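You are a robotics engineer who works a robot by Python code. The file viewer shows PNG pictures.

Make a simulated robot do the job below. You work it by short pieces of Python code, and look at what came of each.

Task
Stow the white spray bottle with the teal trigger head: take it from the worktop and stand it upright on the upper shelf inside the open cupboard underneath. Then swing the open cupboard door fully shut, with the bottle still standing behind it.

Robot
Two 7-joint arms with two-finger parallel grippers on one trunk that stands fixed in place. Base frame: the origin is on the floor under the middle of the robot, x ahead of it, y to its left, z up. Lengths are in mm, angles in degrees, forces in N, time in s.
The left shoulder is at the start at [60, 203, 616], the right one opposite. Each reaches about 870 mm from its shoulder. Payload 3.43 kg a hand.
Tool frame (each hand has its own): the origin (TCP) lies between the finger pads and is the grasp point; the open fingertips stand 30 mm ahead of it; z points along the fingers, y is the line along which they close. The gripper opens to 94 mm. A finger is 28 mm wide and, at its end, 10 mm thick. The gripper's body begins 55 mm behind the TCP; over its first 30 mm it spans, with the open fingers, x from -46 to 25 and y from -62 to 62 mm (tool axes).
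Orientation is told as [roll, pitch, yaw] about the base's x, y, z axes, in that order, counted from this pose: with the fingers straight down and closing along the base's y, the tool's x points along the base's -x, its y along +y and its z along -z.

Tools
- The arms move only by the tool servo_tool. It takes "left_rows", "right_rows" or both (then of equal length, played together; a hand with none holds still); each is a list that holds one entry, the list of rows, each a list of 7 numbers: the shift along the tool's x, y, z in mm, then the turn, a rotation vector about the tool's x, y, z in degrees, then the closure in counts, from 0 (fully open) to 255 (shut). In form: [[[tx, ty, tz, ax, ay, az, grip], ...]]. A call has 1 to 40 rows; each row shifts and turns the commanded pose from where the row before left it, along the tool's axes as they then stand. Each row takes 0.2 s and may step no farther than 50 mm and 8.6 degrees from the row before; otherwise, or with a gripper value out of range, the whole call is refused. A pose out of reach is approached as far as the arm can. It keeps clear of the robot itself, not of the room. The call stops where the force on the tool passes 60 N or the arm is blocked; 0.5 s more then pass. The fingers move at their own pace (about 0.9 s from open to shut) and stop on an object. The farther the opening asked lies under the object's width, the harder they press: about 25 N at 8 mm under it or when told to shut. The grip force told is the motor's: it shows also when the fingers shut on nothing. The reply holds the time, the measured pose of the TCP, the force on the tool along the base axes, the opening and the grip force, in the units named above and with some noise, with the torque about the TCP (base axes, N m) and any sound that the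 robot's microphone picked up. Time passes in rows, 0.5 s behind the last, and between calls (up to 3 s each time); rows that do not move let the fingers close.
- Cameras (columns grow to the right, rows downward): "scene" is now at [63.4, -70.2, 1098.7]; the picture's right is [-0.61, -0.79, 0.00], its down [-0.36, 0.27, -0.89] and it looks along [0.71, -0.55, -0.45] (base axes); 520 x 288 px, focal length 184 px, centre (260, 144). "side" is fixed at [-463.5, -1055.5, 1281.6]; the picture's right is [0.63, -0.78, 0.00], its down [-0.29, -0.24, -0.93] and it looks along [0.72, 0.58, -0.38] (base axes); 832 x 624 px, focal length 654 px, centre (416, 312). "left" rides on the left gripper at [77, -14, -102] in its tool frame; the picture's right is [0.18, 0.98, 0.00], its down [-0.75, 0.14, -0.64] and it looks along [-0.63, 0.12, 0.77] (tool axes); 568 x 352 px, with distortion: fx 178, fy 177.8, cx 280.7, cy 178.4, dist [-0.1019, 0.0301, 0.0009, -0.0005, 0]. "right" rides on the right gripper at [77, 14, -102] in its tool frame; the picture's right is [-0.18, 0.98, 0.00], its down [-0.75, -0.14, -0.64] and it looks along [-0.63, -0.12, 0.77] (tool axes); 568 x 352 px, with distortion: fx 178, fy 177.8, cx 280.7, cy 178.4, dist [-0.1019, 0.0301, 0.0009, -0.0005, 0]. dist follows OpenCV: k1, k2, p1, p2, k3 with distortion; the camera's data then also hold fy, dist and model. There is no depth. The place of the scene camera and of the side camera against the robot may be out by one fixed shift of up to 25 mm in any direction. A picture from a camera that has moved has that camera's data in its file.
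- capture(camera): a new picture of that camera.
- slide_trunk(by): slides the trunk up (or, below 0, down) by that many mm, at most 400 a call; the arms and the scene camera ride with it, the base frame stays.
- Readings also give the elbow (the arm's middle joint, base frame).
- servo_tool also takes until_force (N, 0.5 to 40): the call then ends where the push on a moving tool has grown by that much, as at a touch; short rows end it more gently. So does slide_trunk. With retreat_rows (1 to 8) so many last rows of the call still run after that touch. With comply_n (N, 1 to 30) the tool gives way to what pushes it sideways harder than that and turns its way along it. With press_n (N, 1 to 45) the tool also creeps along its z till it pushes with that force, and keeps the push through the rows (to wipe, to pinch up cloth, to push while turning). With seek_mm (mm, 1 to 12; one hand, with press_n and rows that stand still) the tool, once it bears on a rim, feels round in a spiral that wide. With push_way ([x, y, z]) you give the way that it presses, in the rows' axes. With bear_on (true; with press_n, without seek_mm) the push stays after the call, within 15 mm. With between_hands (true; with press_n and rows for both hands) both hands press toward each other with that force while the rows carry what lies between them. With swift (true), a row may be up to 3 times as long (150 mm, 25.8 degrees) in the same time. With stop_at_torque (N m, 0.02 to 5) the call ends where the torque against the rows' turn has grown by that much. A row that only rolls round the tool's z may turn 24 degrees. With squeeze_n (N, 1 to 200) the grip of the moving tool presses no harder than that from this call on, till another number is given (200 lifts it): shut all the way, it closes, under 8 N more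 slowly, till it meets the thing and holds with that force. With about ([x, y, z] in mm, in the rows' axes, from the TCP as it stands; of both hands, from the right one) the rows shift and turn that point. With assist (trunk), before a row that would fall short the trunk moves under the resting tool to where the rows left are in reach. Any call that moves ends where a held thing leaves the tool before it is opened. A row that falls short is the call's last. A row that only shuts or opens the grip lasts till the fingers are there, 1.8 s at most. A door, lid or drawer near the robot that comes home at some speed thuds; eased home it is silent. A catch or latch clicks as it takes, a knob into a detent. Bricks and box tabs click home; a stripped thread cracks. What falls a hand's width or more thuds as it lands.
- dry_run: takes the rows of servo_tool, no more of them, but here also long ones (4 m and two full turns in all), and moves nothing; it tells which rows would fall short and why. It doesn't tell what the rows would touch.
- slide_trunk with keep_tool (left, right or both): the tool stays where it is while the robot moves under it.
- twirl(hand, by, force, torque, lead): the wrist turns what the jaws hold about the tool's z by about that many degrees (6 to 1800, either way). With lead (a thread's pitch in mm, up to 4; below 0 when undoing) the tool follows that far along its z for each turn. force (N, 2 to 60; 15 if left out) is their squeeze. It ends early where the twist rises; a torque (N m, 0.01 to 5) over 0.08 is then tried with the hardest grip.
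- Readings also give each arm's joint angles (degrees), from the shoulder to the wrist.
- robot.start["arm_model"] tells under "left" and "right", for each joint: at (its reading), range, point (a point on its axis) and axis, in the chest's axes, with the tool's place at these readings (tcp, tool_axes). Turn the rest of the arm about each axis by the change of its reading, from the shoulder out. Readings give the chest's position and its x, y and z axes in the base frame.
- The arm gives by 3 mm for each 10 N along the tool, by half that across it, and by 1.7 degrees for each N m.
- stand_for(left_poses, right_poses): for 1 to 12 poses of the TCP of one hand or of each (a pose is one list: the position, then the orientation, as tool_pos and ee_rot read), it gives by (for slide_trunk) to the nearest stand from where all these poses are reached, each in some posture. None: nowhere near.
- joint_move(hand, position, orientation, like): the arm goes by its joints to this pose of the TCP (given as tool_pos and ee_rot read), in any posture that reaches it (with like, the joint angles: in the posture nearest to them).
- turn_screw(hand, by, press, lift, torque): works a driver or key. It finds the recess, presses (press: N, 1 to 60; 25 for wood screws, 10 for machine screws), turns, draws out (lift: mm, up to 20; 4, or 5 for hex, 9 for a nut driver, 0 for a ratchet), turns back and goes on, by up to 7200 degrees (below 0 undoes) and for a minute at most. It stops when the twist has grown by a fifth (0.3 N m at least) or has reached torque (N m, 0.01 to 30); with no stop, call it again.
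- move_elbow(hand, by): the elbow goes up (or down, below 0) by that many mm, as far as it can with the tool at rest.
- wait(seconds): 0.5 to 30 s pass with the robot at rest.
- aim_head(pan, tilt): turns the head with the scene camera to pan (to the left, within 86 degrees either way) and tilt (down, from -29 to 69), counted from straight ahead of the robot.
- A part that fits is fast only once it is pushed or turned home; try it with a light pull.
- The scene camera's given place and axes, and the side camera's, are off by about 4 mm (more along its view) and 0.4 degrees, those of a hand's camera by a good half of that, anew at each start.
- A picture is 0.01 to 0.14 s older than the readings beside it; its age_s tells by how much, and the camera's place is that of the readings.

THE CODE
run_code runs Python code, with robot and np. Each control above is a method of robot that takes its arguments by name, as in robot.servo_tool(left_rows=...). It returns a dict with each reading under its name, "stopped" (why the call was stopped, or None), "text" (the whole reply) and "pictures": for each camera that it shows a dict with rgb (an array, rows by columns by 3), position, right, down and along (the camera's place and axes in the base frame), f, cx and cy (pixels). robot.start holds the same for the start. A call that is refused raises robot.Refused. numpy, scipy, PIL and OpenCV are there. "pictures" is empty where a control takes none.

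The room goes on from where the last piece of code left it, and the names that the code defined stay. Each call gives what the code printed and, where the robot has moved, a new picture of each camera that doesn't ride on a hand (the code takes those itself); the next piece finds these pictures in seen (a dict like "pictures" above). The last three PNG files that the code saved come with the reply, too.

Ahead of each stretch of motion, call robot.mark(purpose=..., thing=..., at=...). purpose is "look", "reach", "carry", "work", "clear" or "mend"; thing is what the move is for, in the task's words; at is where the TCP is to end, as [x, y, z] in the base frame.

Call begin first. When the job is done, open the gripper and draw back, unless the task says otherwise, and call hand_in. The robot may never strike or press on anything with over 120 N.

Request:
begin()

```text
The code runs in /workdir/runs/start0.
clock: 0.0
left_tool_pos: [423.9, 202.5, 856.5]
left_ee_rot: [0.0, 0.0, 0.0]
left_wrist_force: [-0.7, 0.0, -0.7]
left_ft_torque: [0.02, 0.02, 0.01]
left_gripper_width: 94.4
left_gripper_force: 0.0
left_joint angles: [-21.8, 8.5, 1.4, 72.5, -19.4, 106.2, 18.8]
left_elbow: [142.0, 286.2, 942.3]
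right_tool_pos: [423.1, -202.6, 857.3]
right_ee_rot: [0.0, 0.0, -0.2]
right_wrist_force: [-0.1, 0.6, -0.3]
right_ft_torque: [0.01, -0.03, 0.03]
right_gripper_width: 93.7
right_gripper_force: 0.2
right_joint angles: [-9.0, 8.8, 16.8, 72.4, -21.5, 107.0, 20.9]
right_elbow: [146.2, -296.3, 936.8]
trunk travel left (down, up): [-171.0, 79.0]
chest position: [1.9, 0.8, 616.5]
chest axes: [[1.0, 0.0, -0.0019], [0.0, 1.0, 0.0], [0.0019, 0.0, 1.0]]
head pan, tilt: [-37.6, 26.6]
at 0 s; pictures: scene, side
```

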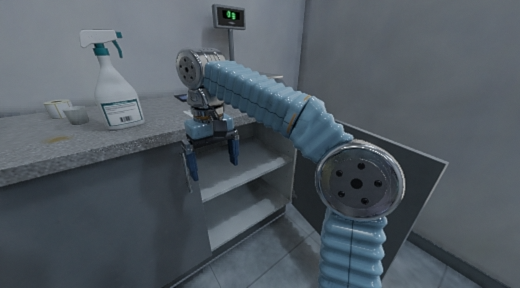

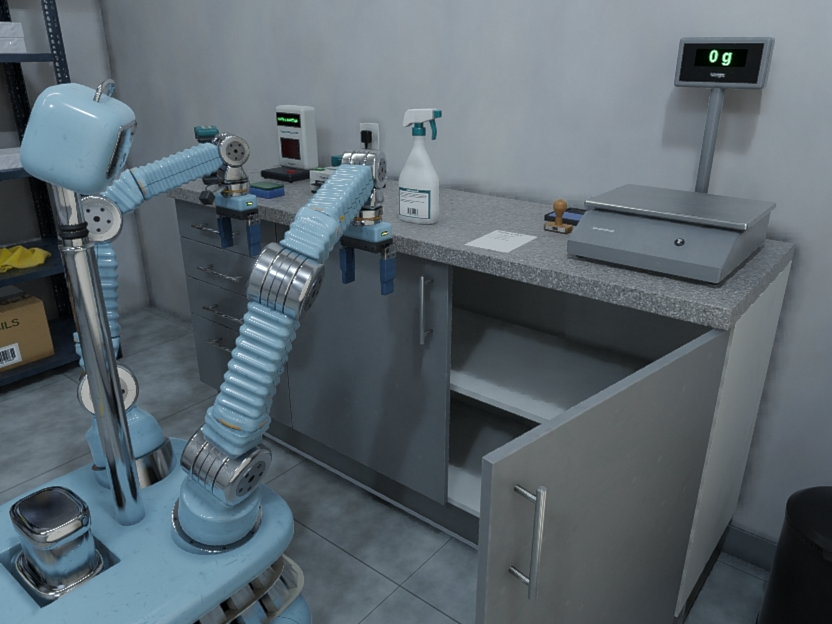

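```python
import json, os
from PIL import Image
s=robot.start
print(s.keys())
print(s['text'])
print(s['arm_model'])
for k,p in s['pictures'].items():
    print(k,{a:b for a,b in p.items() if a!='rgb'})
P={}
for c in ['scene','side','left','right']:
    r=robot.capture(camera=c)
    P[c]=r['pictures'][c]
    print(c,{a:b for a,b in P[c].items() if a!='rgb'})
def save(p,name,scale=2,box=None):
    im=Image.fromarray(np.asarray(p['rgb']).astype(np.uint8))
    if box: im=im.crop(box)
    im=im.resize((int(im.width*scale),int(im.height*scale)),Image.BICUBIC)
    im.save(name)
save(P['scene'],'a.png',3);save(P['left'],'b.png',2);save(P['right'],'c.png',2)
```

```text
dict_keys(['stopped', 'text', 'clock', 'left_tool_pos', 'left_ee_rot', 'left_wrist_force', 'left_ft_torque', 'left_gripper_width', 'left_gripper_force', 'left_joint angles', 'left_elbow', 'right_tool_pos', 'right_ee_rot', 'right_wrist_force', 'right_ft_torque', 'right_gripper_width', 'right_gripper_force', 'right_joint angles', 'right_elbow', 'trunk travel left (down, up)', 'chest position', 'chest axes', 'head pan, tilt', 'pictures', 'arm_model'])
clock: 0.0
left_tool_pos: [423.9, 202.5, 856.5]
left_ee_rot: [0.0, 0.0, 0.0]
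left_wrist_force: [-0.7, 0.0, -0.7]
left_ft_torque: [0.02, 0.02, 0.01]
left_gripper_width: 94.4
left_gripper_force: 0.0
left_joint angles: [-21.8, 8.5, 1.4, 72.5, -19.4, 106.2, 18.8]
left_elbow: [142.0, 286.2, 942.3]
right_tool_pos: [423.1, -202.6, 857.3]
right_ee_rot: [0.0, 0.0, -0.2]
right_wrist_force: [-0.1, 0.6, -0.3]
right_ft_torque: [0.01, -0.03, 0.03]
right_gripper_width: 93.7
right_gripper_force: 0.2
right_joint angles: [-9.0, 8.8, 16.8, 72.4, -21.5, 107.0, 20.9]
right_elbow: [146.2, -296.3, 936.8]
trunk travel left (down, up): [-171.0, 79.0]
chest position: [1.9, 0.8, 616.5]
chest axes: [[1.0, 0.0, -0.0019], [0.0, 1.0, 0.0], [0.0019, 0.0, 1.0]]
head pan, tilt: [-37.6, 26.6]
{'left': {'at': [-21.77, 8.46, 1.35, 72.54, -19.41, 106.19, 18.83], 'range': [[-129.0, 129.0], [-84.0, 118.0], [-147.0, 147.0], [2.0, 147.0], [-164.0, 164.0], [-115.0, 115.0], [-172.0, 172.0]], 'point': [[59.1, 147.3, -150.9], [58.8, 202.8, 1.2], [72.7, 232.5, 98.8], [138.3, 286.5, 326.5], [225.1, 269.6, 388.1], [420.7, 202.9, 448.7], [420.9, 202.9, 378.7]], 'axis': [[-0.0018, 0.3429, 0.9394], [0.3715, 0.8724, -0.3178], [-0.1348, -0.288, -0.9481], [0.3931, 0.8628, -0.3179], [-0.9081, 0.31, -0.2816], [0.3228, 0.9465, 0.0009], [-0.003, 0.0, 1.0]], 'slides': [False, False, False, False, False, False, False], 'tcp': [421.3, 202.9, 243.7], 'tool_axes': [[-1.0, 0.0, -0.003], [0.0, 1.0, 0.0], [0.003, 0.0, -1.0]]}, 'right': {'at': [-8.98, 8.78, 16.83, 72.41, -21.49, 107.03, 20.95], 'range': [[-129.0, 129.0], [-84.0, 118.0], [-147.0, 147.0], [2.0, 147.0], [-164.0, 164.0], [-115.0, 115.0], [-172.0, 172.0]], 'point': [[59.1, -147.3, -150.9], [58.8, -202.8, 1.2], [74.1, -235.4, 97.6], [142.4, -294.7, 323.2], [228.3, -276.3, 385.6], [420.6, -202.9, 449.3], [420.8, -202.9, 379.3]], 'axis': [[0.0018, 0.3429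, -0.9394], [-0.1567, 0.9279, 0.3384], [0.1489, -0.3165, 0.9368], [-0.4326, 0.8311, 0.3495], [0.8927, 0.3403, 0.2956], [-0.3561, 0.9344, -0.0004], [0.0028, 0.0006, -1.0]], 'slides': [False, False, False, False, False, False, False], 'tcp': [421.1, -202.8, 244.3], 'tool_axes': [[-1.0, 0.0015, -0.0028], [0.0015, 1.0, 0.0006], [0.0028, 0.0006, -1.0]]}}
scene {'position': array([  63.4,  -70.2, 1098.7]), 'right': array([-0.6095, -0.7928,  0.0011]), 'down': array([-0.3567,  0.2729, -0.8935]), 'along': array([ 0.708 , -0.545 , -0.4491]), 'f': 183.8, 'cx': 260.0, 'cy': 144.0, 'age_s': 0.031}
right {'position': array([ 348. , -188.6,  959.1]), 'right': array([1.860e-01, 9.825e-01, 7.000e-04]), 'down': array([ 0.7545, -0.1433,  0.6405]), 'along': array([ 0.6293, -0.1186, -0.768 ]), 'f': 178.0, 'cx': 280.7, 'cy': 178.4, 'fy': 177.8, 'dist': array([-0.1019,  0.0301,  0.0009, -0.0005,  0.    ]), 'model': 'radial', 'age_s': 0.045}
left {'position': array([346.4, 188.7, 957.6]), 'right': array([-0.1837,  0.983 ,  0.0018]), 'down': array([0.755 , 0.1399, 0.6406]), 'along': array([ 0.6294,  0.119 , -0.7679]), 'f': 178.0, 'cx': 280.7, 'cy': 178.4, 'fy': 177.8, 'dist': array([-0.1019,  0.0301,  0.0009, -0.0005,  0.    ]), 'model': 'radial', 'age_s': 0.025}
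side {'position': array([ -463.5, -1055.5,  1281.6]), 'right': array([ 0.6271, -0.7789,  0.    ]), 'down': array([-0.2939, -0.2366, -0.9261]), 'along': array([ 0.7213,  0.5808, -0.3773]), 'f': 653.6, 'cx': 416.0, 'cy': 312.0, 'age_s': 0.032}
scene {'position': array([  63.4,  -70.2, 1098.7]), 'right': array([-0.6095, -0.7928,  0.0011]), 'down': array([-0.3567,  0.2729, -0.8935]), 'along': array([ 0.708 , -0.545 , -0.4491]), 'f': 183.8, 'cx': 260.0, 'cy': 144.0, 'age_s': 0.031}
side {'position': array([ -463.5, -1055.5,  1281.6]), 'right': array([ 0.6271, -0.7789,  0.    ]), 'down': array([-0.2939, -0.2366, -0.9261]), 'along': array([ 0.7213,  0.5808, -0.3773]), 'f': 653.6, 'cx': 416.0, 'cy': 312.0, 'age_s': 0.032}
left {'position': array([346.4, 188.7, 957.6]), 'right': array([-0.1837,  0.983 ,  0.0018]), 'down': array([0.755 , 0.1399, 0.6406]), 'along': array([ 0.6294,  0.119 , -0.7679]), 'f': 178.0, 'cx': 280.7, 'cy': 178.4, 'fy': 177.8, 'dist': array([-0.1019,  0.0301,  0.0009, -0.0005,  0.    ]), 'model': 'radial', 'age_s': 0.025}
right {'position': array([ 348. , -188.6,  959.1]), 'right': array([1.860e-01, 9.825e-01, 7.000e-04]), 'down': array([ 0.7545, -0.1433,  0.6405]), 'along': array([ 0.6293, -0.1186, -0.768 ]), 'f': 178.0, 'cx': 280.7, 'cy': 178.4, 'fy': 177.8, 'dist': array([-0.1019,  0.0301,  0.0009, -0.0005,  0.    ]), 'model': 'radial', 'age_s': 0.045}
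at 0 s; pictures: a.png, b.png, c.png
```

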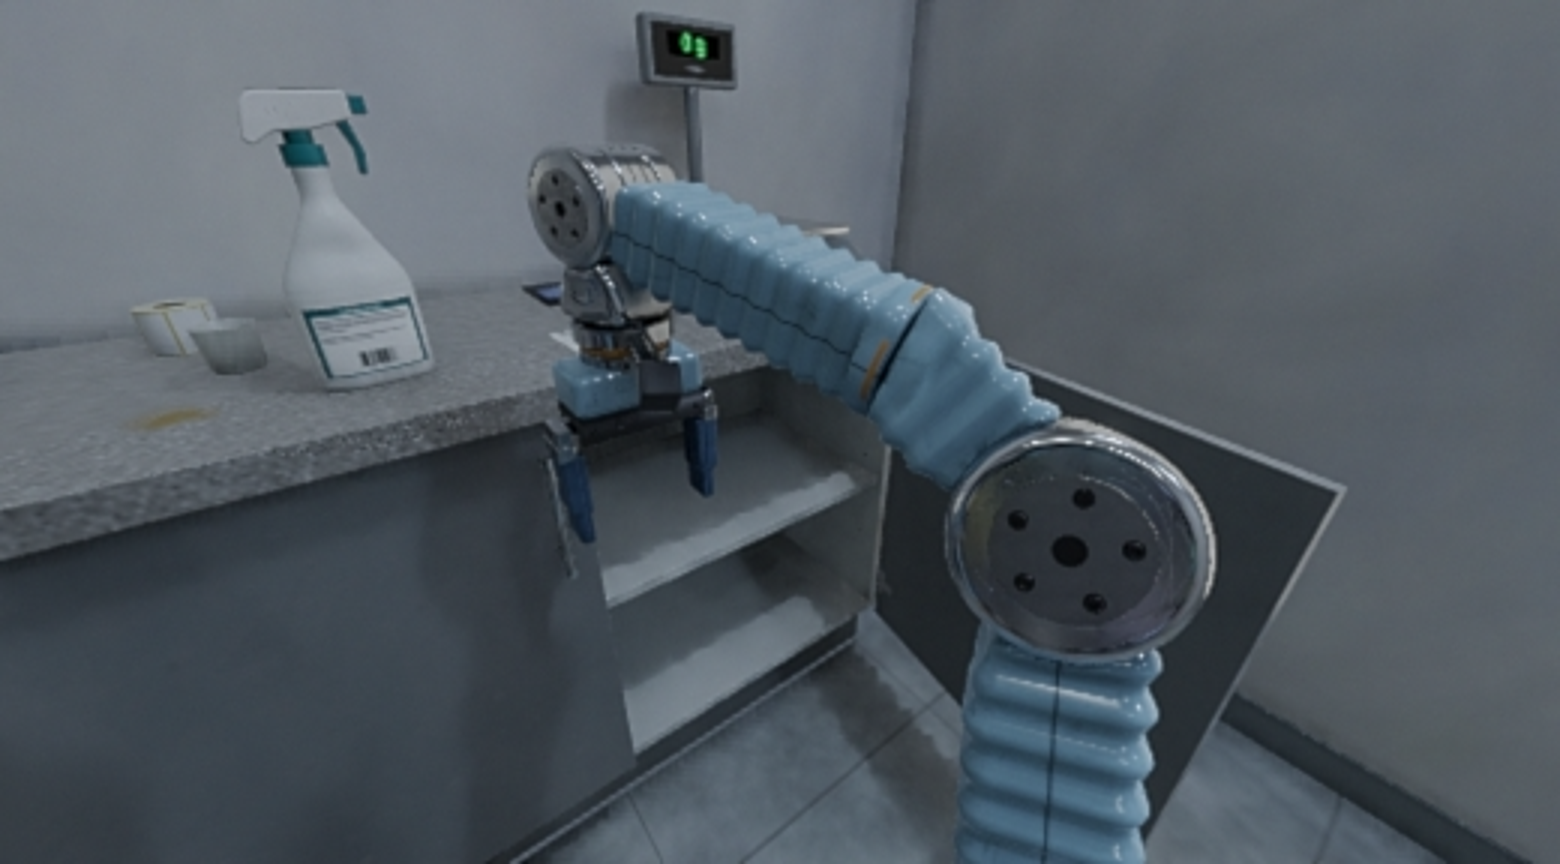

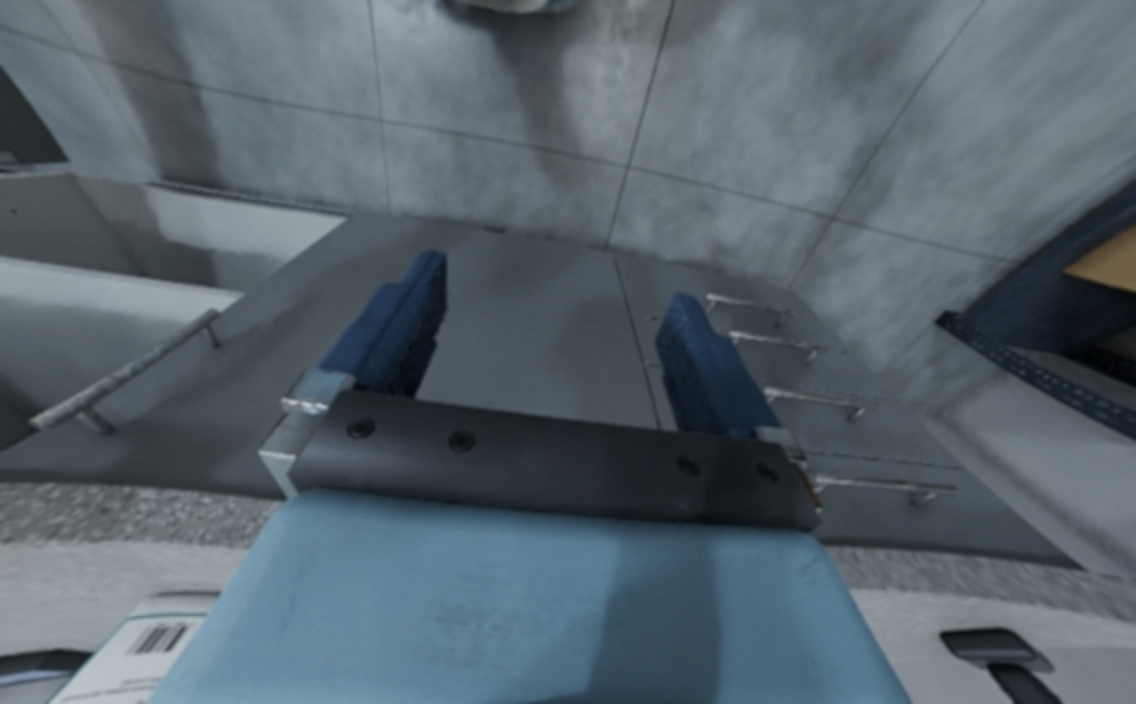

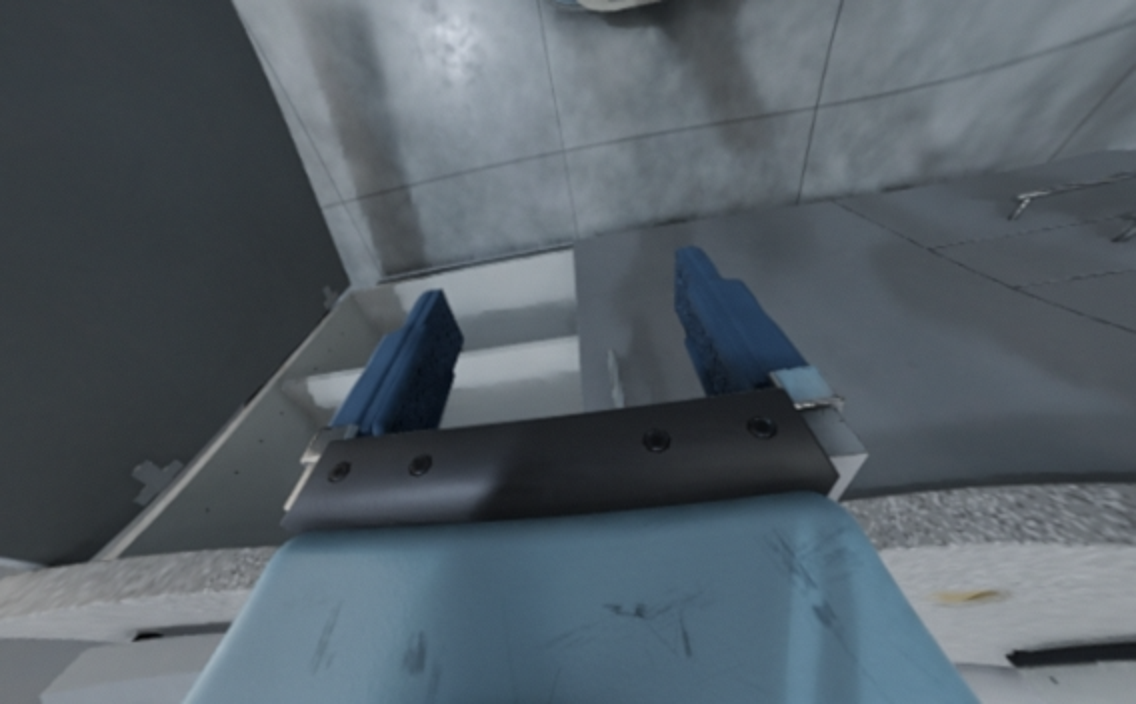

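```python
from PIL import ImageDraw
def grid(p,name,box,scale,step=20):
    im=Image.fromarray(np.asarray(p['rgb']).astype(np.uint8)).crop(box)
    im=im.resize((int(im.width*scale),int(im.height*scale)),Image.BICUBIC)
    d=ImageDraw.Draw(im)
    for x in range((box[0]//step+1)*step,box[2],step):
        X=(x-box[0]+.5)*scale; d.line([(X,0),(X,8)],fill=(255,255,0)); d.text((X+2,8),str(x),fill=(255,255,0))
        for y in range((box[1]//step+1)*step,box[3],step):
            Y=(y-box[1]+.5)*scale; d.line([(X-2,Y),(X+2,Y)],fill=(255,0,0)); d.line([(X,Y-2),(X,Y+2)],fill=(255,0,0))
    for y in range((box[1]//step+1)*step,box[3],step):
        Y=(y-box[1]+.5)*scale; d.line([(0,Y),(8,Y)],fill=(255,255,0)); d.text((10,Y-4),str(y),fill=(255,255,0))
    im.save(name)
grid(P['side'],'a.png',(360,90,500,250),6,10)
grid(P['scene'],'b.png',(60,15,170,140),8,10)
grid(P['side'],'c.png',(400,220,832,624),2.6,20)
```

```text
at 0 s; pictures: a.png, b.png, c.png
```

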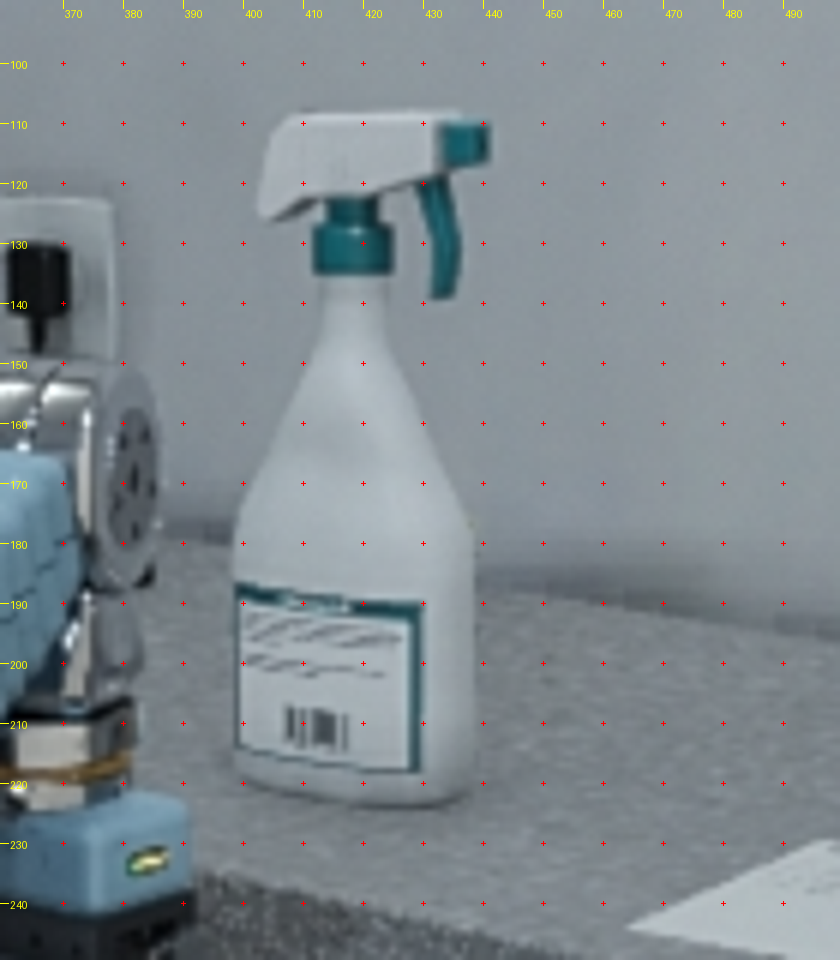

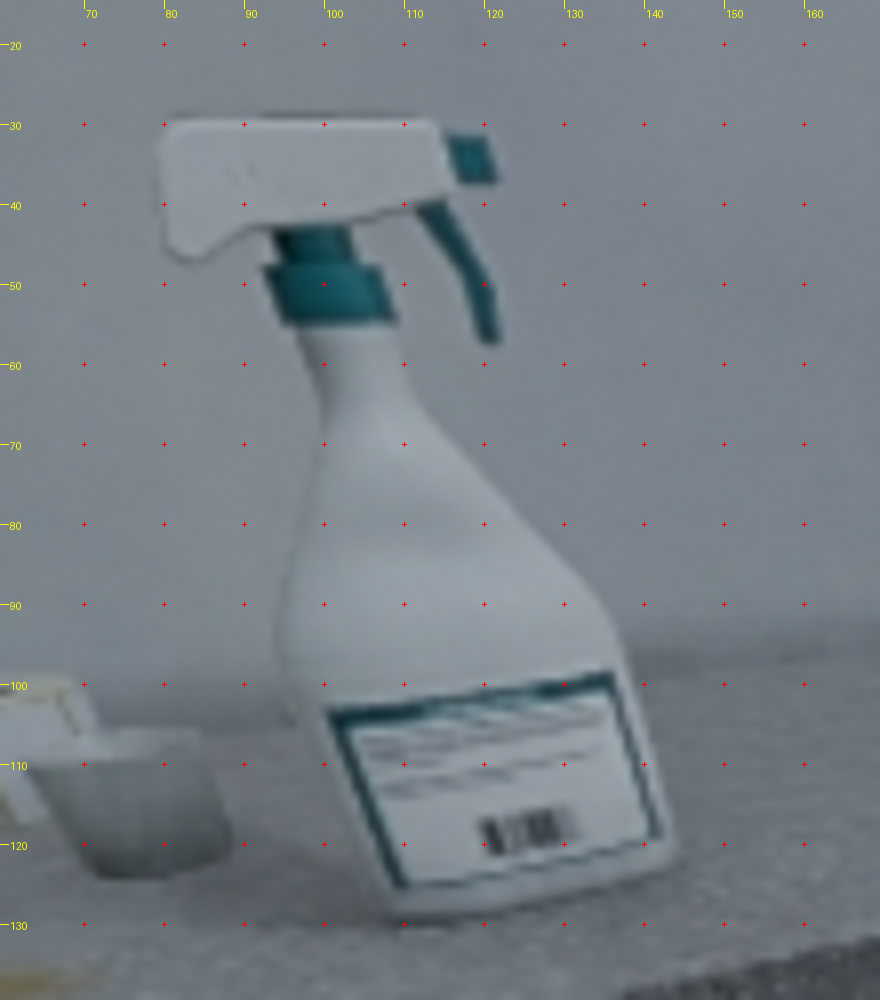

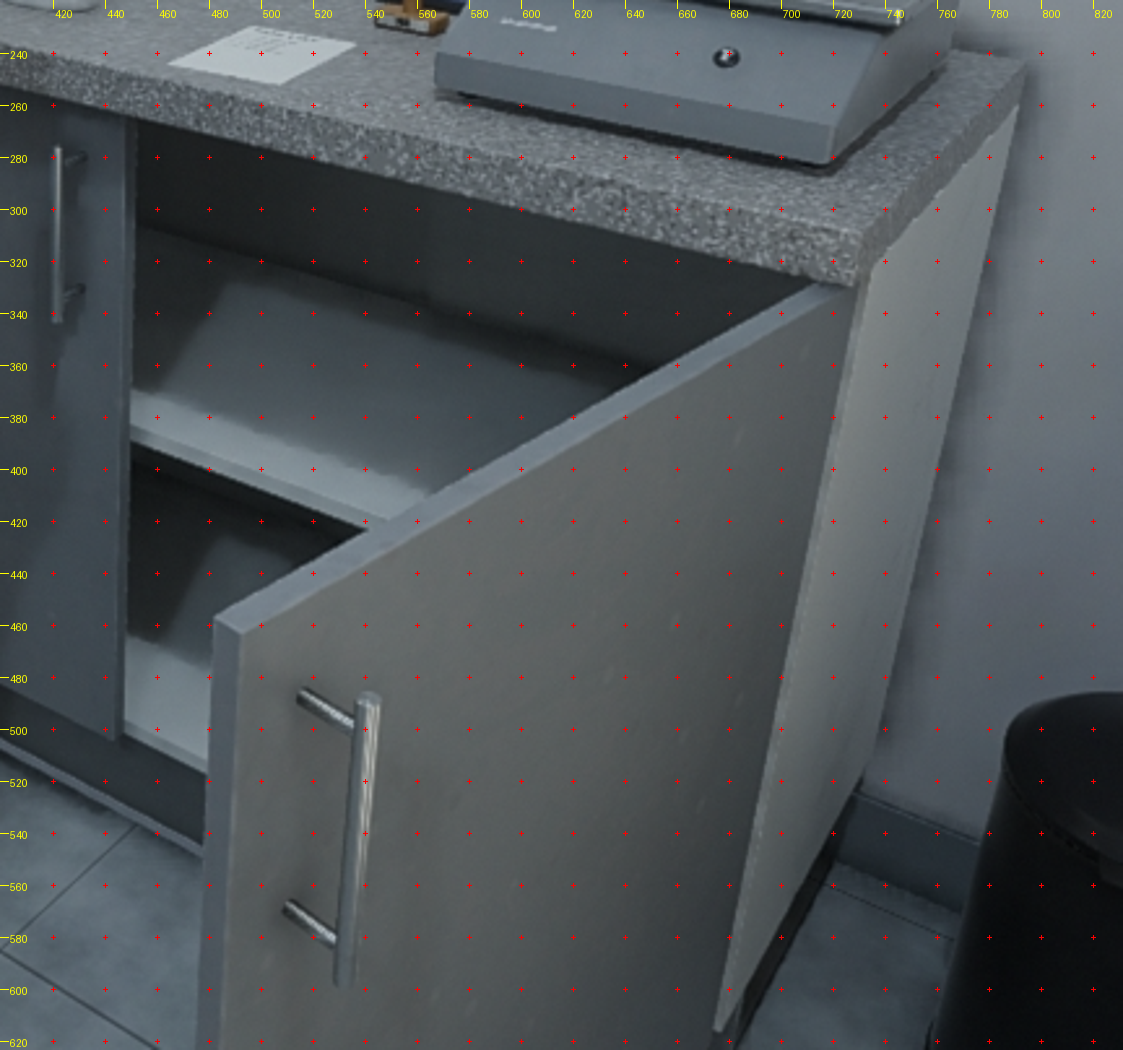

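```python
def grid(p,name,box,scale,step=20,gain=1.0,gamma=1.0):
    a=np.asarray(p['rgb']).astype(float)/255
    a=(np.clip(a**gamma*gain,0,1)*255).astype(np.uint8)
    im=Image.fromarray(a).crop(box)
    im=im.resize((int(im.width*scale),int(im.height*scale)),Image.BICUBIC)
    d=ImageDraw.Draw(im)
    for x in range((box[0]//step+1)*step,box[2],step):
        X=(x-box[0]+.5)*scale; d.line([(X,0),(X,8)],fill=(255,255,0)); d.text((X+2,8),str(x),fill=(255,255,0))
        for y in range((box[1]//step+1)*step,box[3],step):
            Y=(y-box[1]+.5)*scale; d.line([(X-2,Y),(X+2,Y)],fill=(255,0,0)); d.line([(X,Y-2),(X,Y+2)],fill=(255,0,0))
    for y in range((box[1]//step+1)*step,box[3],step):
        Y=(y-box[1]+.5)*scale; d.line([(0,Y),(8,Y)],fill=(255,255,0)); d.text((10,Y-4),str(y),fill=(255,255,0))
    im.save(name)
grid(P['scene'],'a.png',(165,100,325,270),6,10,1.3,.8)
grid(P['scene'],'b.png',(320,100,480,288),5,10,1.3,.8)
grid(P['right'],'c.png',(0,0,340,300),3.5,20,1.2,.8)
```

```text
at 0 s; pictures: a.png, b.png, c.png
```

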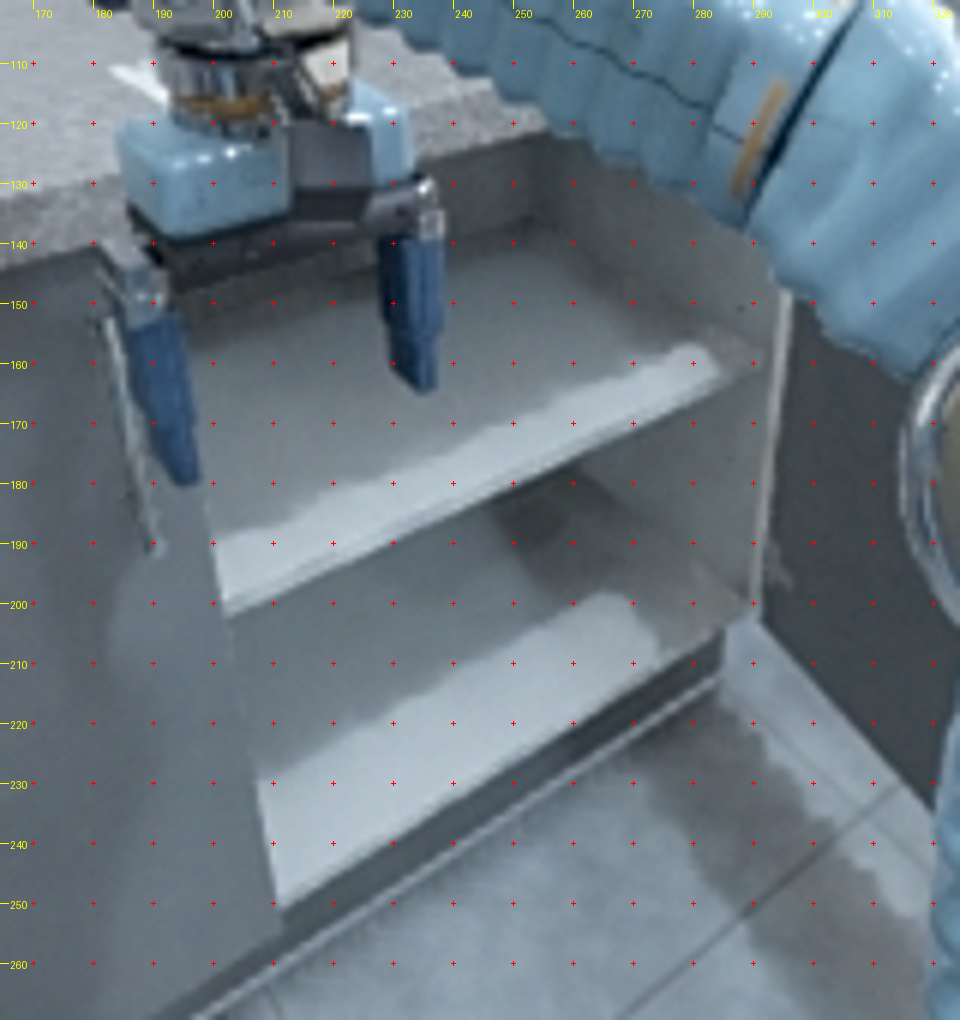

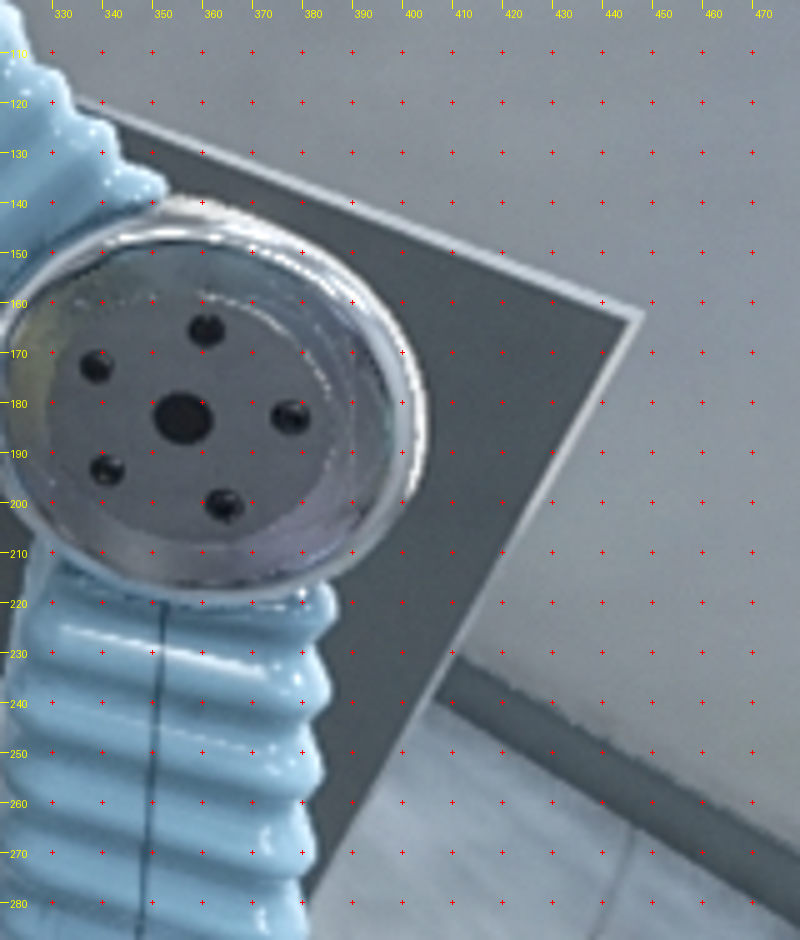

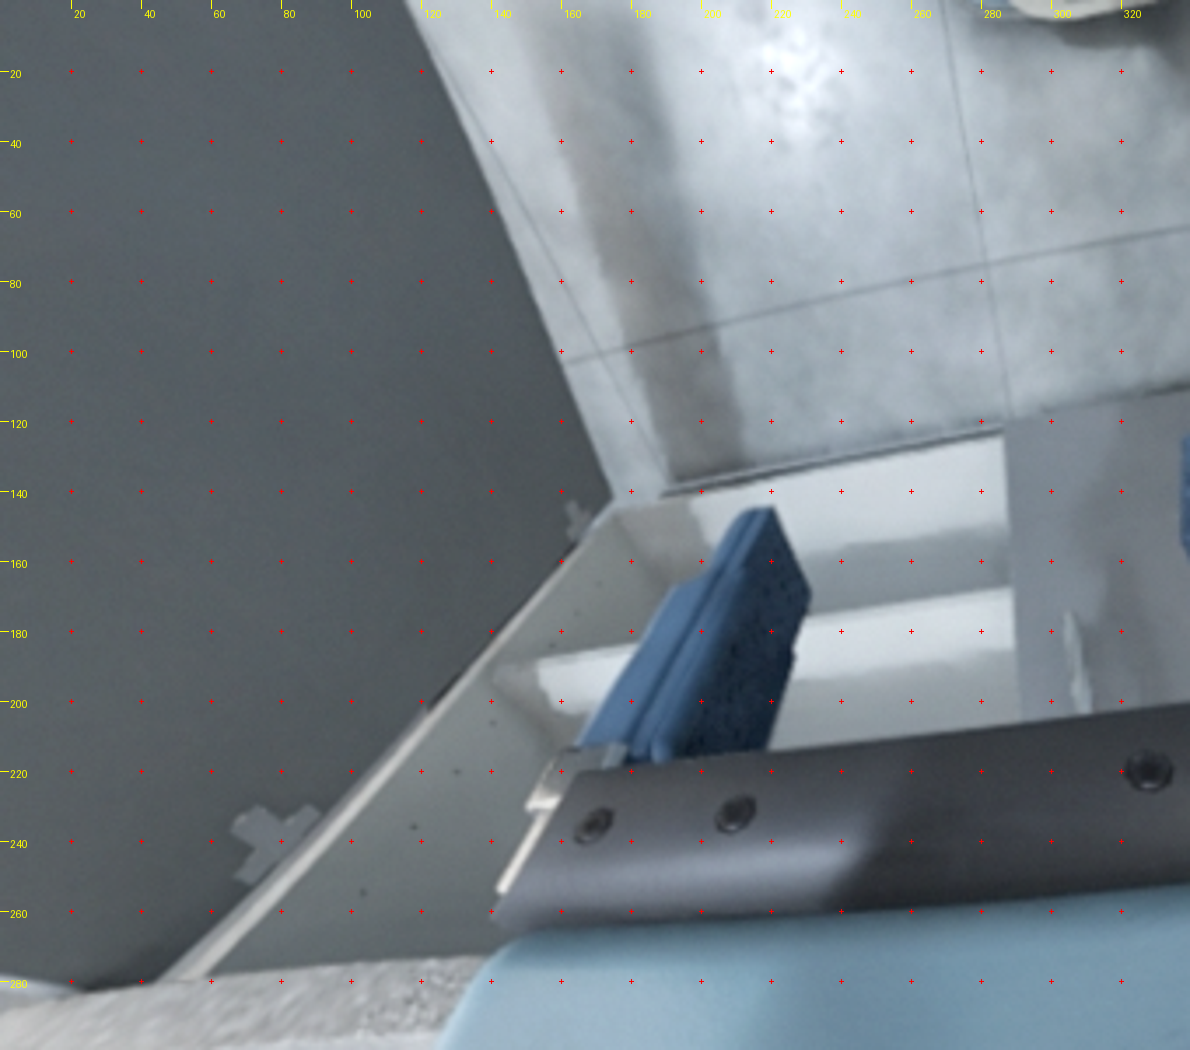

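```python
import cv2
np.set_printoptions(precision=1,suppress=True)
def ray(p,u,v):
    if 'dist' in p:
        K=np.array([[p['f'],0,p['cx']],[0,p['fy'],p['cy']],[0,0,1]])
        x,y=cv2.undistortPointsIter(np.array([[[u,v]]],float),K,np.array(p['dist']),None,None,(3,100,1e-9))[0,0]
    else:
        x,y=(u+.5-p['cx'])/p['f'],(v+.5-p['cy'])/p['f']
    d=p['along']+x*p['right']+y*p['down']
    return np.array(p['position'],float),d/np.linalg.norm(d)
def proj(p,X):
    d=np.array(X,float)-p['position']; c=np.array([d@p['right'],d@p['down'],d@p['along']])
    if 'dist' in p:
        K=np.array([[p['f'],0,p['cx']],[0,p['fy'],p['cy']],[0,0,1]])
        return cv2.projectPoints(c[None],np.zeros(3),np.zeros(3),K,np.array(p['dist']))[0][0,0]
    return np.array([p['cx']-.5+p['f']*c[0]/c[2],p['cy']-.5+p['f']*c[1]/c[2]])
def tri(*obs):
    A=np.zeros((3,3));b=np.zeros(3);R=[]
    for p,u,v in obs:
        o,d=ray(p,u,v);M=np.eye(3)-np.outer(d,d);A+=M;b+=M@o;R.append((o,M))
    X=np.linalg.solve(A,b)
    return X,np.array([np.linalg.norm(M@(X-o)) for o,M in R])
def hit(p,u,v,ax,val):
    o,d=ray(p,u,v);return o+d*(val-o[ax])/d[ax]
S,D,L,R_=P['scene'],P['side'],P['left'],P['right']
pts={
'nozzle':[(S,118.5,34.3),(D,437,113.5)],
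'trig tip':[(S,120.7,57),(D,433.3,139)],
'collar':[(S,100.8,51.3),(D,418.3,131)],
'head rear':[(S,82.5,47),(D,404,126)],
'lab TL':[(S,100.4,103.3),(D,398.7,186.5)],
'lab TR':[(S,136,98.5),(D,429.7,190)],
'lab BL':[(S,109,125.7),(D,398.7,214.3)],
'lab BR':[(S,142.3,119.3),(D,429.5,218.2)],
'barcode':[(S,125.3,118.3),(D,412.3,210.7),(L,80,319)],
'door top outer':[(S,448.5,162),(D,493,463.5)],
'door top inner':[(S,445,163.7),(D,482.3,457)],
'closed door bottom':[(S,211.7,255),(D,444,504),(R_,286,120.5),(L,176,106)],
'handle bottom':[(S,190.3,191.5),(D,421.7,343),(R_,305.5,174.5),(L,108,155)],
'handle top':[(S,182,152),(D,421.7,275.5),(L,17,212)],
'hinge bottom':[(S,290.5,202.5),(D,676,616),(R_,174.5,143)],
'shelf right front':[(S,291,158.3),(R_,140,190)],
'right fingertip R':[(S,235.3,164.5),(D,387,294),(R_,217,145)],
}
for k,o in pts.items(): print(k,*tri(*o))
for k in ['barcode','closed door bottom','handle bottom','handle top','hinge bottom']:
    print(k,*tri(*pts[k][:2]))
print(tri(*pts['closed door bottom'][2:]),tri(*pts['handle bottom'][2:]))
grid(P['left'],'a.png',(0,40,240,352),4,20,1.2,.8)
grid(P['side'],'b.png',(190,140,470,320),4.5,10,1.2,.8)
```

```text
nozzle [ 774.6 -121.2 1138.8] [1.4 1.4]
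trig tip [ 776.  -110.3 1081.4] [1.7 1.7]
collar [ 771.7  -69.1 1096.5] [1.3 1.3]
head rear [ 760.2  -35.1 1106.4] [1.3 1.3]
lab TL [747.7 -27.8 964.6] [1.4 1.4]
lab TR [ 757.1 -115.8  965.1] [0.6 0.6]
lab BL [747.6 -27.4 896.3] [2. 2.]
lab BR [ 757.1 -116.   896.8] [0.4 0.4]
barcode [750.6 -70.  905.8] [5.9 3.6 8.5]
door top outer [  86.  -727.9  833.5] [0.3 0.3]
door top inner [  89.7 -710.7  832.9] [0.3 0.3]
closed door bottom [ 669.5 -230.1  163.6] [ 6.7  7.3 10.3  3.7]
handle bottom [ 632.8 -183.9  624.8] [11.9  8.  10.3  9.8]
handle top [ 635.7 -188.2  795.2] [ 6.8  3.7 10.1]
hinge bottom [ 685.4 -826.8  153.7] [ 6.9 12.3 18.3]
shelf right front [ 643.8 -729.4  562.1] [12.2 12.2]
right fingertip R [ 419.1 -263.8  831.5] [ 4.5  8.9 12.9]
barcode [745.5 -72.3 911.6] [1.2 1.2]
closed door bottom [ 677.2 -233.7  162.1] [0.4 0.4]
handle bottom [ 637.1 -189.2  632.4] [1.8 1.8]
handle top [ 635.  -189.6  801.1] [1.5 1.5]
hinge bottom [ 696.9 -831.8  153.3] [2.6 2.6]
(array([ 659.2, -222. ,  175.1]), array([1.7, 1.7])) (array([ 627.7, -179.1,  617.4]), array([0.4, 0.4]))
at 0 s; pictures: a.png, b.png
```

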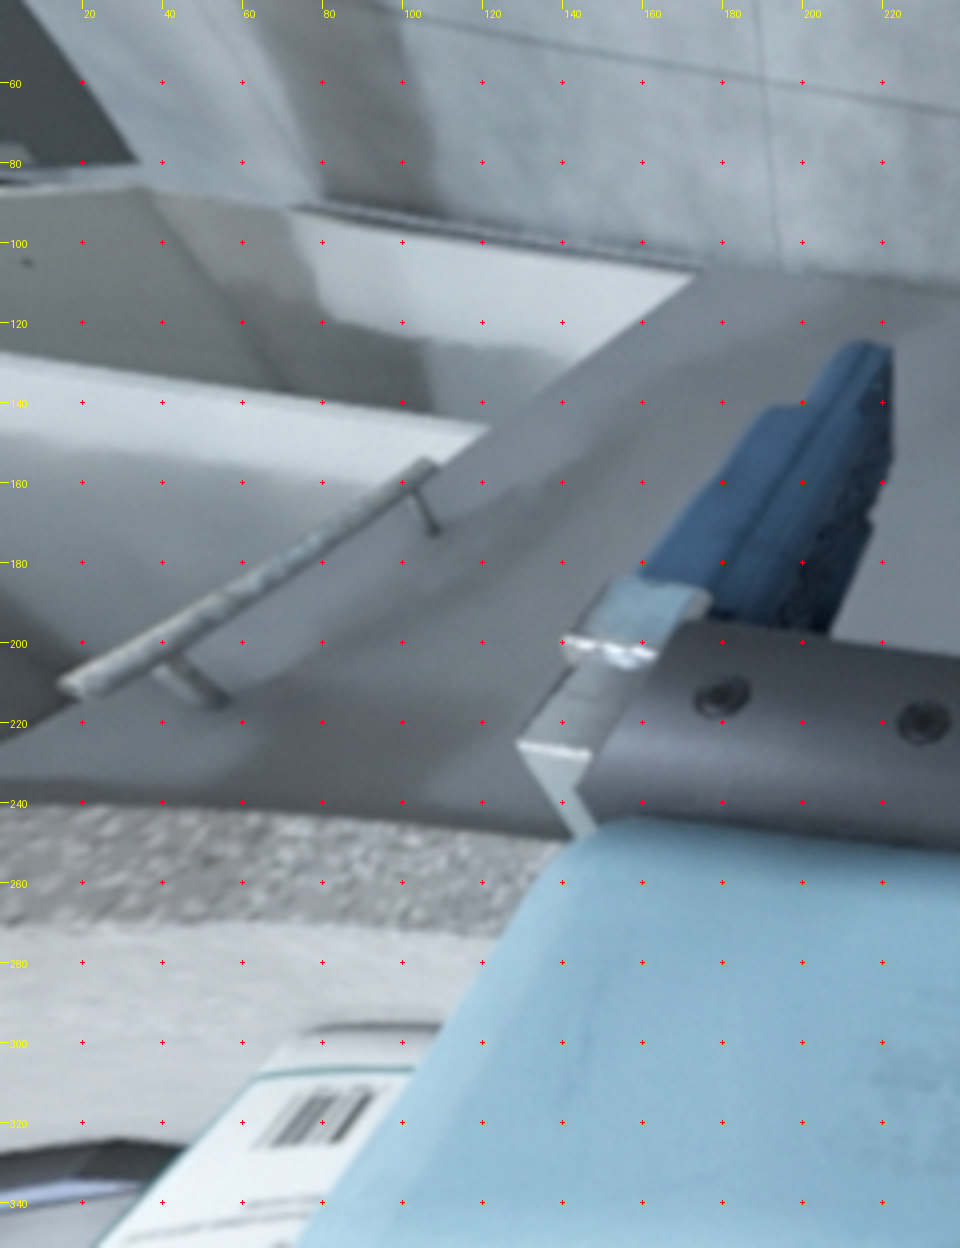

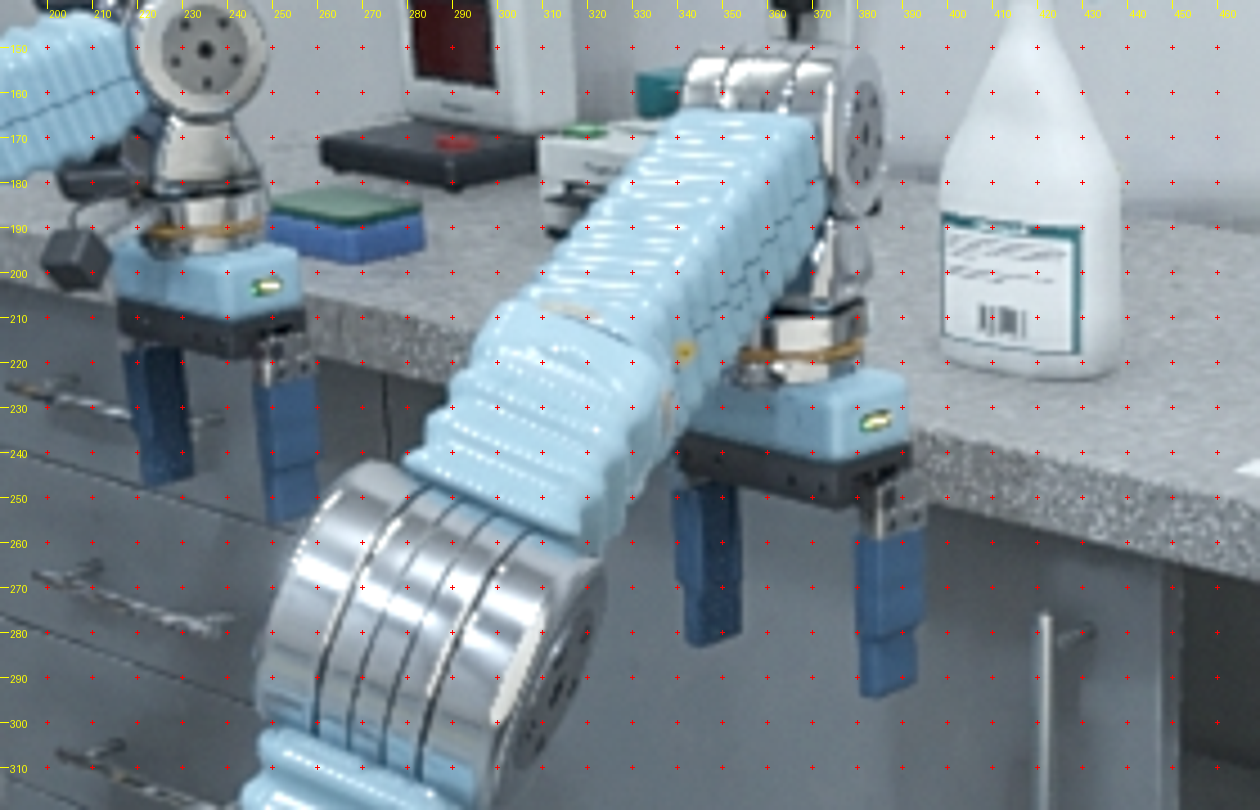

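```python
tips={'Ro':[423.1,-202.6-52,827.3],'Ri':[423.1,-202.6+52,827.3],'Li':[423.9,202.5-52,826.5],'Lo':[423.9,202.5+52,826.5]}
for k,X in tips.items(): print(k,proj(S,X),proj(D,X),proj(R_,X),proj(L,X))
print(tri((S,234,163),(D,387,293)),tri((S,194.3,178),(D,348,281.5)))
grid(P['scene'],'a.png',(170,120,250,200),12,10,1.3,.8)
from scipy.optimize import least_squares
def sh(p,t):
    q=dict(p);q['position']=np.array(p['position'])+t;return q
obs=[(S,'Ro',234,163),(S,'Ri',194.3,178),(D,'Ro',387,293),(D,'Ri',348,281.5),(D,'Lo',226.5,246),(D,'Li',254.5,254)]
r=least_squares(lambda t:np.concatenate([proj(sh(p,t),tips[k])-[u,v] for p,k,u,v in obs]),np.zeros(3))
print(r.x,r.fun)
```

```text
Ro [231.2 168.1] [380.8 296.5] [223.3 157.8] [-11960.1  -2196.7]
Ri [191.4 183.8] [342.7 285.1] [342.9 138.2] [-1690.1  -233. ]
Li [-22.8 268.5] [250.  257.6] [2130.9 -226. ] [217.9 141.3]
Lo [-178.1  329.8] [222.7 249.5] [11584.7 -2109. ] [336.9 160.2]
(array([ 428.1, -266.4,  835.8]), array([0., 0.])) (array([ 428.5, -160.7,  835.9]), array([0., 0.]))
[-5.  10.9 -8.9] [-0.3 -0.   0.4 -0.2 -0.4 -0.3  0.1 -0.   0.3  0.2 -0.1  0.3]
at 0 s; pictures: a.png
```

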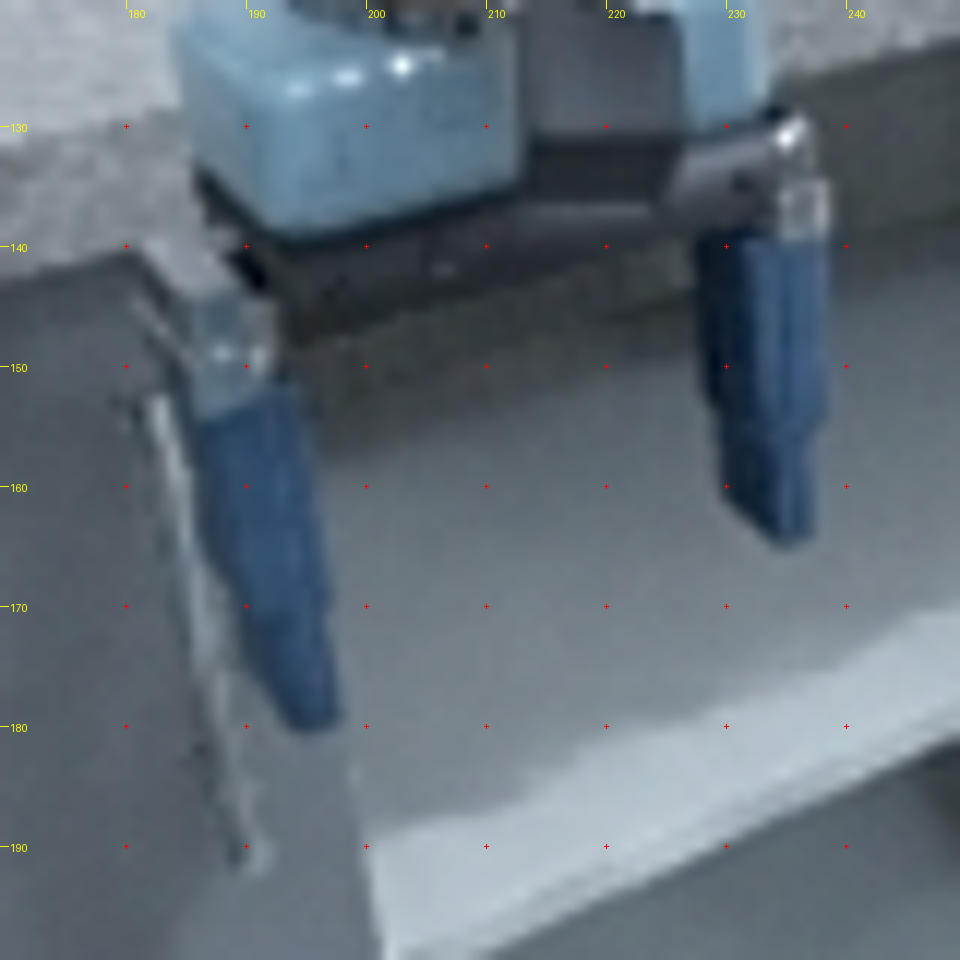

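```python
SH=r.x.copy()
S,D=sh(P['scene'],SH),sh(P['side'],SH)
m={id(P['scene']):S,id(P['side']):D}
for k,o in pts.items():
    o2=[(m.get(id(p),p),u,v) for p,u,v in o]
    print(k,*tri(*o2))
def plane(p,a,b):
    o,d1=ray(p,*a);_,d2=ray(p,*b);n=np.cross(d1,d2);n/=np.linalg.norm(n);return n,n@o
def line(*pl,ys=(-250,-500,-800)):
    out=[]
    for y in ys:
        A=np.array([[n[0],n[2]] for n,c in pl]);b=np.array([c-n[1]*y for n,c in pl])
        x=np.linalg.lstsq(A,b,rcond=None)[0];out.append([x[0],y,x[1],np.abs(A@x-b).max()])
    return np.array(out)
print('shelf front top',line(plane(S,(202,199.5),(284,161)),plane(D,(450,383.5),(547,419))))
print('shelf front top',line(plane(S,(202,199.5),(284,161)),plane(D,(450,383.5),(547,419)),plane(R_,(154,188.5),(288,169))))
print('shelf back',line(plane(S,(197,150),(252,136)),plane(D,(453,305),(648,360))))
print('worktop front bottom',line(plane(S,(0,186.5),(180,141)),plane(D,(400,253),(727,329)),plane(R_,(100,276.5),(430,248)),ys=(0,-400,-800)))
print('bottom front',line(plane(S,(212,250),(280,208)),plane(D,(448,498),(478,513)),plane(R_,(190,142),(286,124))))
grid(P['side'],'a.png',(430,240,600,440),6,10,1.4,.7)
grid(P['side'],'b.png',(640,220,810,400),6,10,1.4,.7)
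grid(P['scene'],'c.png',(0,80,200,200),6,10,1.4,.8)
```

```text
nozzle [ 769.6 -110.3 1129.9] [1.4 1.4]
trig tip [ 771.   -99.5 1072.4] [1.7 1.7]
collar [ 766.7  -58.2 1087.5] [1.3 1.3]
head rear [ 755.2  -24.2 1097.4] [1.3 1.3]
lab TL [742.7 -16.9 955.7] [1.4 1.4]
lab TR [ 752.1 -104.9  956.1] [0.6 0.6]
lab BL [742.5 -16.5 887.4] [2. 2.]
lab BR [ 752.1 -105.1  887.9] [0.4 0.4]
barcode [739.4 -62.  901.6] [2.6 0.1 2.7]
door top outer [  81.  -717.   824.5] [0.3 0.3]
door top inner [  84.7 -699.8  824. ] [0.3 0.3]
closed door bottom [ 665.5 -225.1  160.9] [3.9 2.8 3.4 4.2]
handle bottom [ 628.2 -178.5  622. ] [5.3 1.7 3.9 3.4]
handle top [ 628.1 -179.1  791.6] [3.  0.5 2.8]
hinge bottom [ 680.5 -818.7  149.9] [ 6.4  7.9 10.6]
shelf right front [ 646.  -730.2  552.7] [5.2 5.2]
right fingertip R [ 415.7 -257.4  825.2] [2.1 4.1 4.5]
shelf front top [[ 726.4 -250.   479.7    0. ]
 [ 737.4 -500.   473.6    0. ]
 [ 750.6 -800.   466.4    0. ]]
shelf front top [[ 684.7 -250.   510.7    5.3]
 [ 677.7 -500.   518.     7.6]
 [ 669.4 -800.   526.8   10.4]]
shelf back [[1827.4 -250.   162.5    0. ]
 [1488.4 -500.   326.7    0. ]
 [1081.6 -800.   523.7    0. ]]
worktop front bottom [[ 701.2    0.   802.3    0.7]
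 [ 633.4 -400.   832.     1.1]
 [ 565.6 -800.   861.8    2.8]]
bottom front [[ 674.4 -250.   178.6    3.7]
 [ 671.8 -500.   179.9    2.7]
 [ 668.6 -800.   181.5    1.5]]
at 0 s; pictures: a.png, b.png, c.png
```

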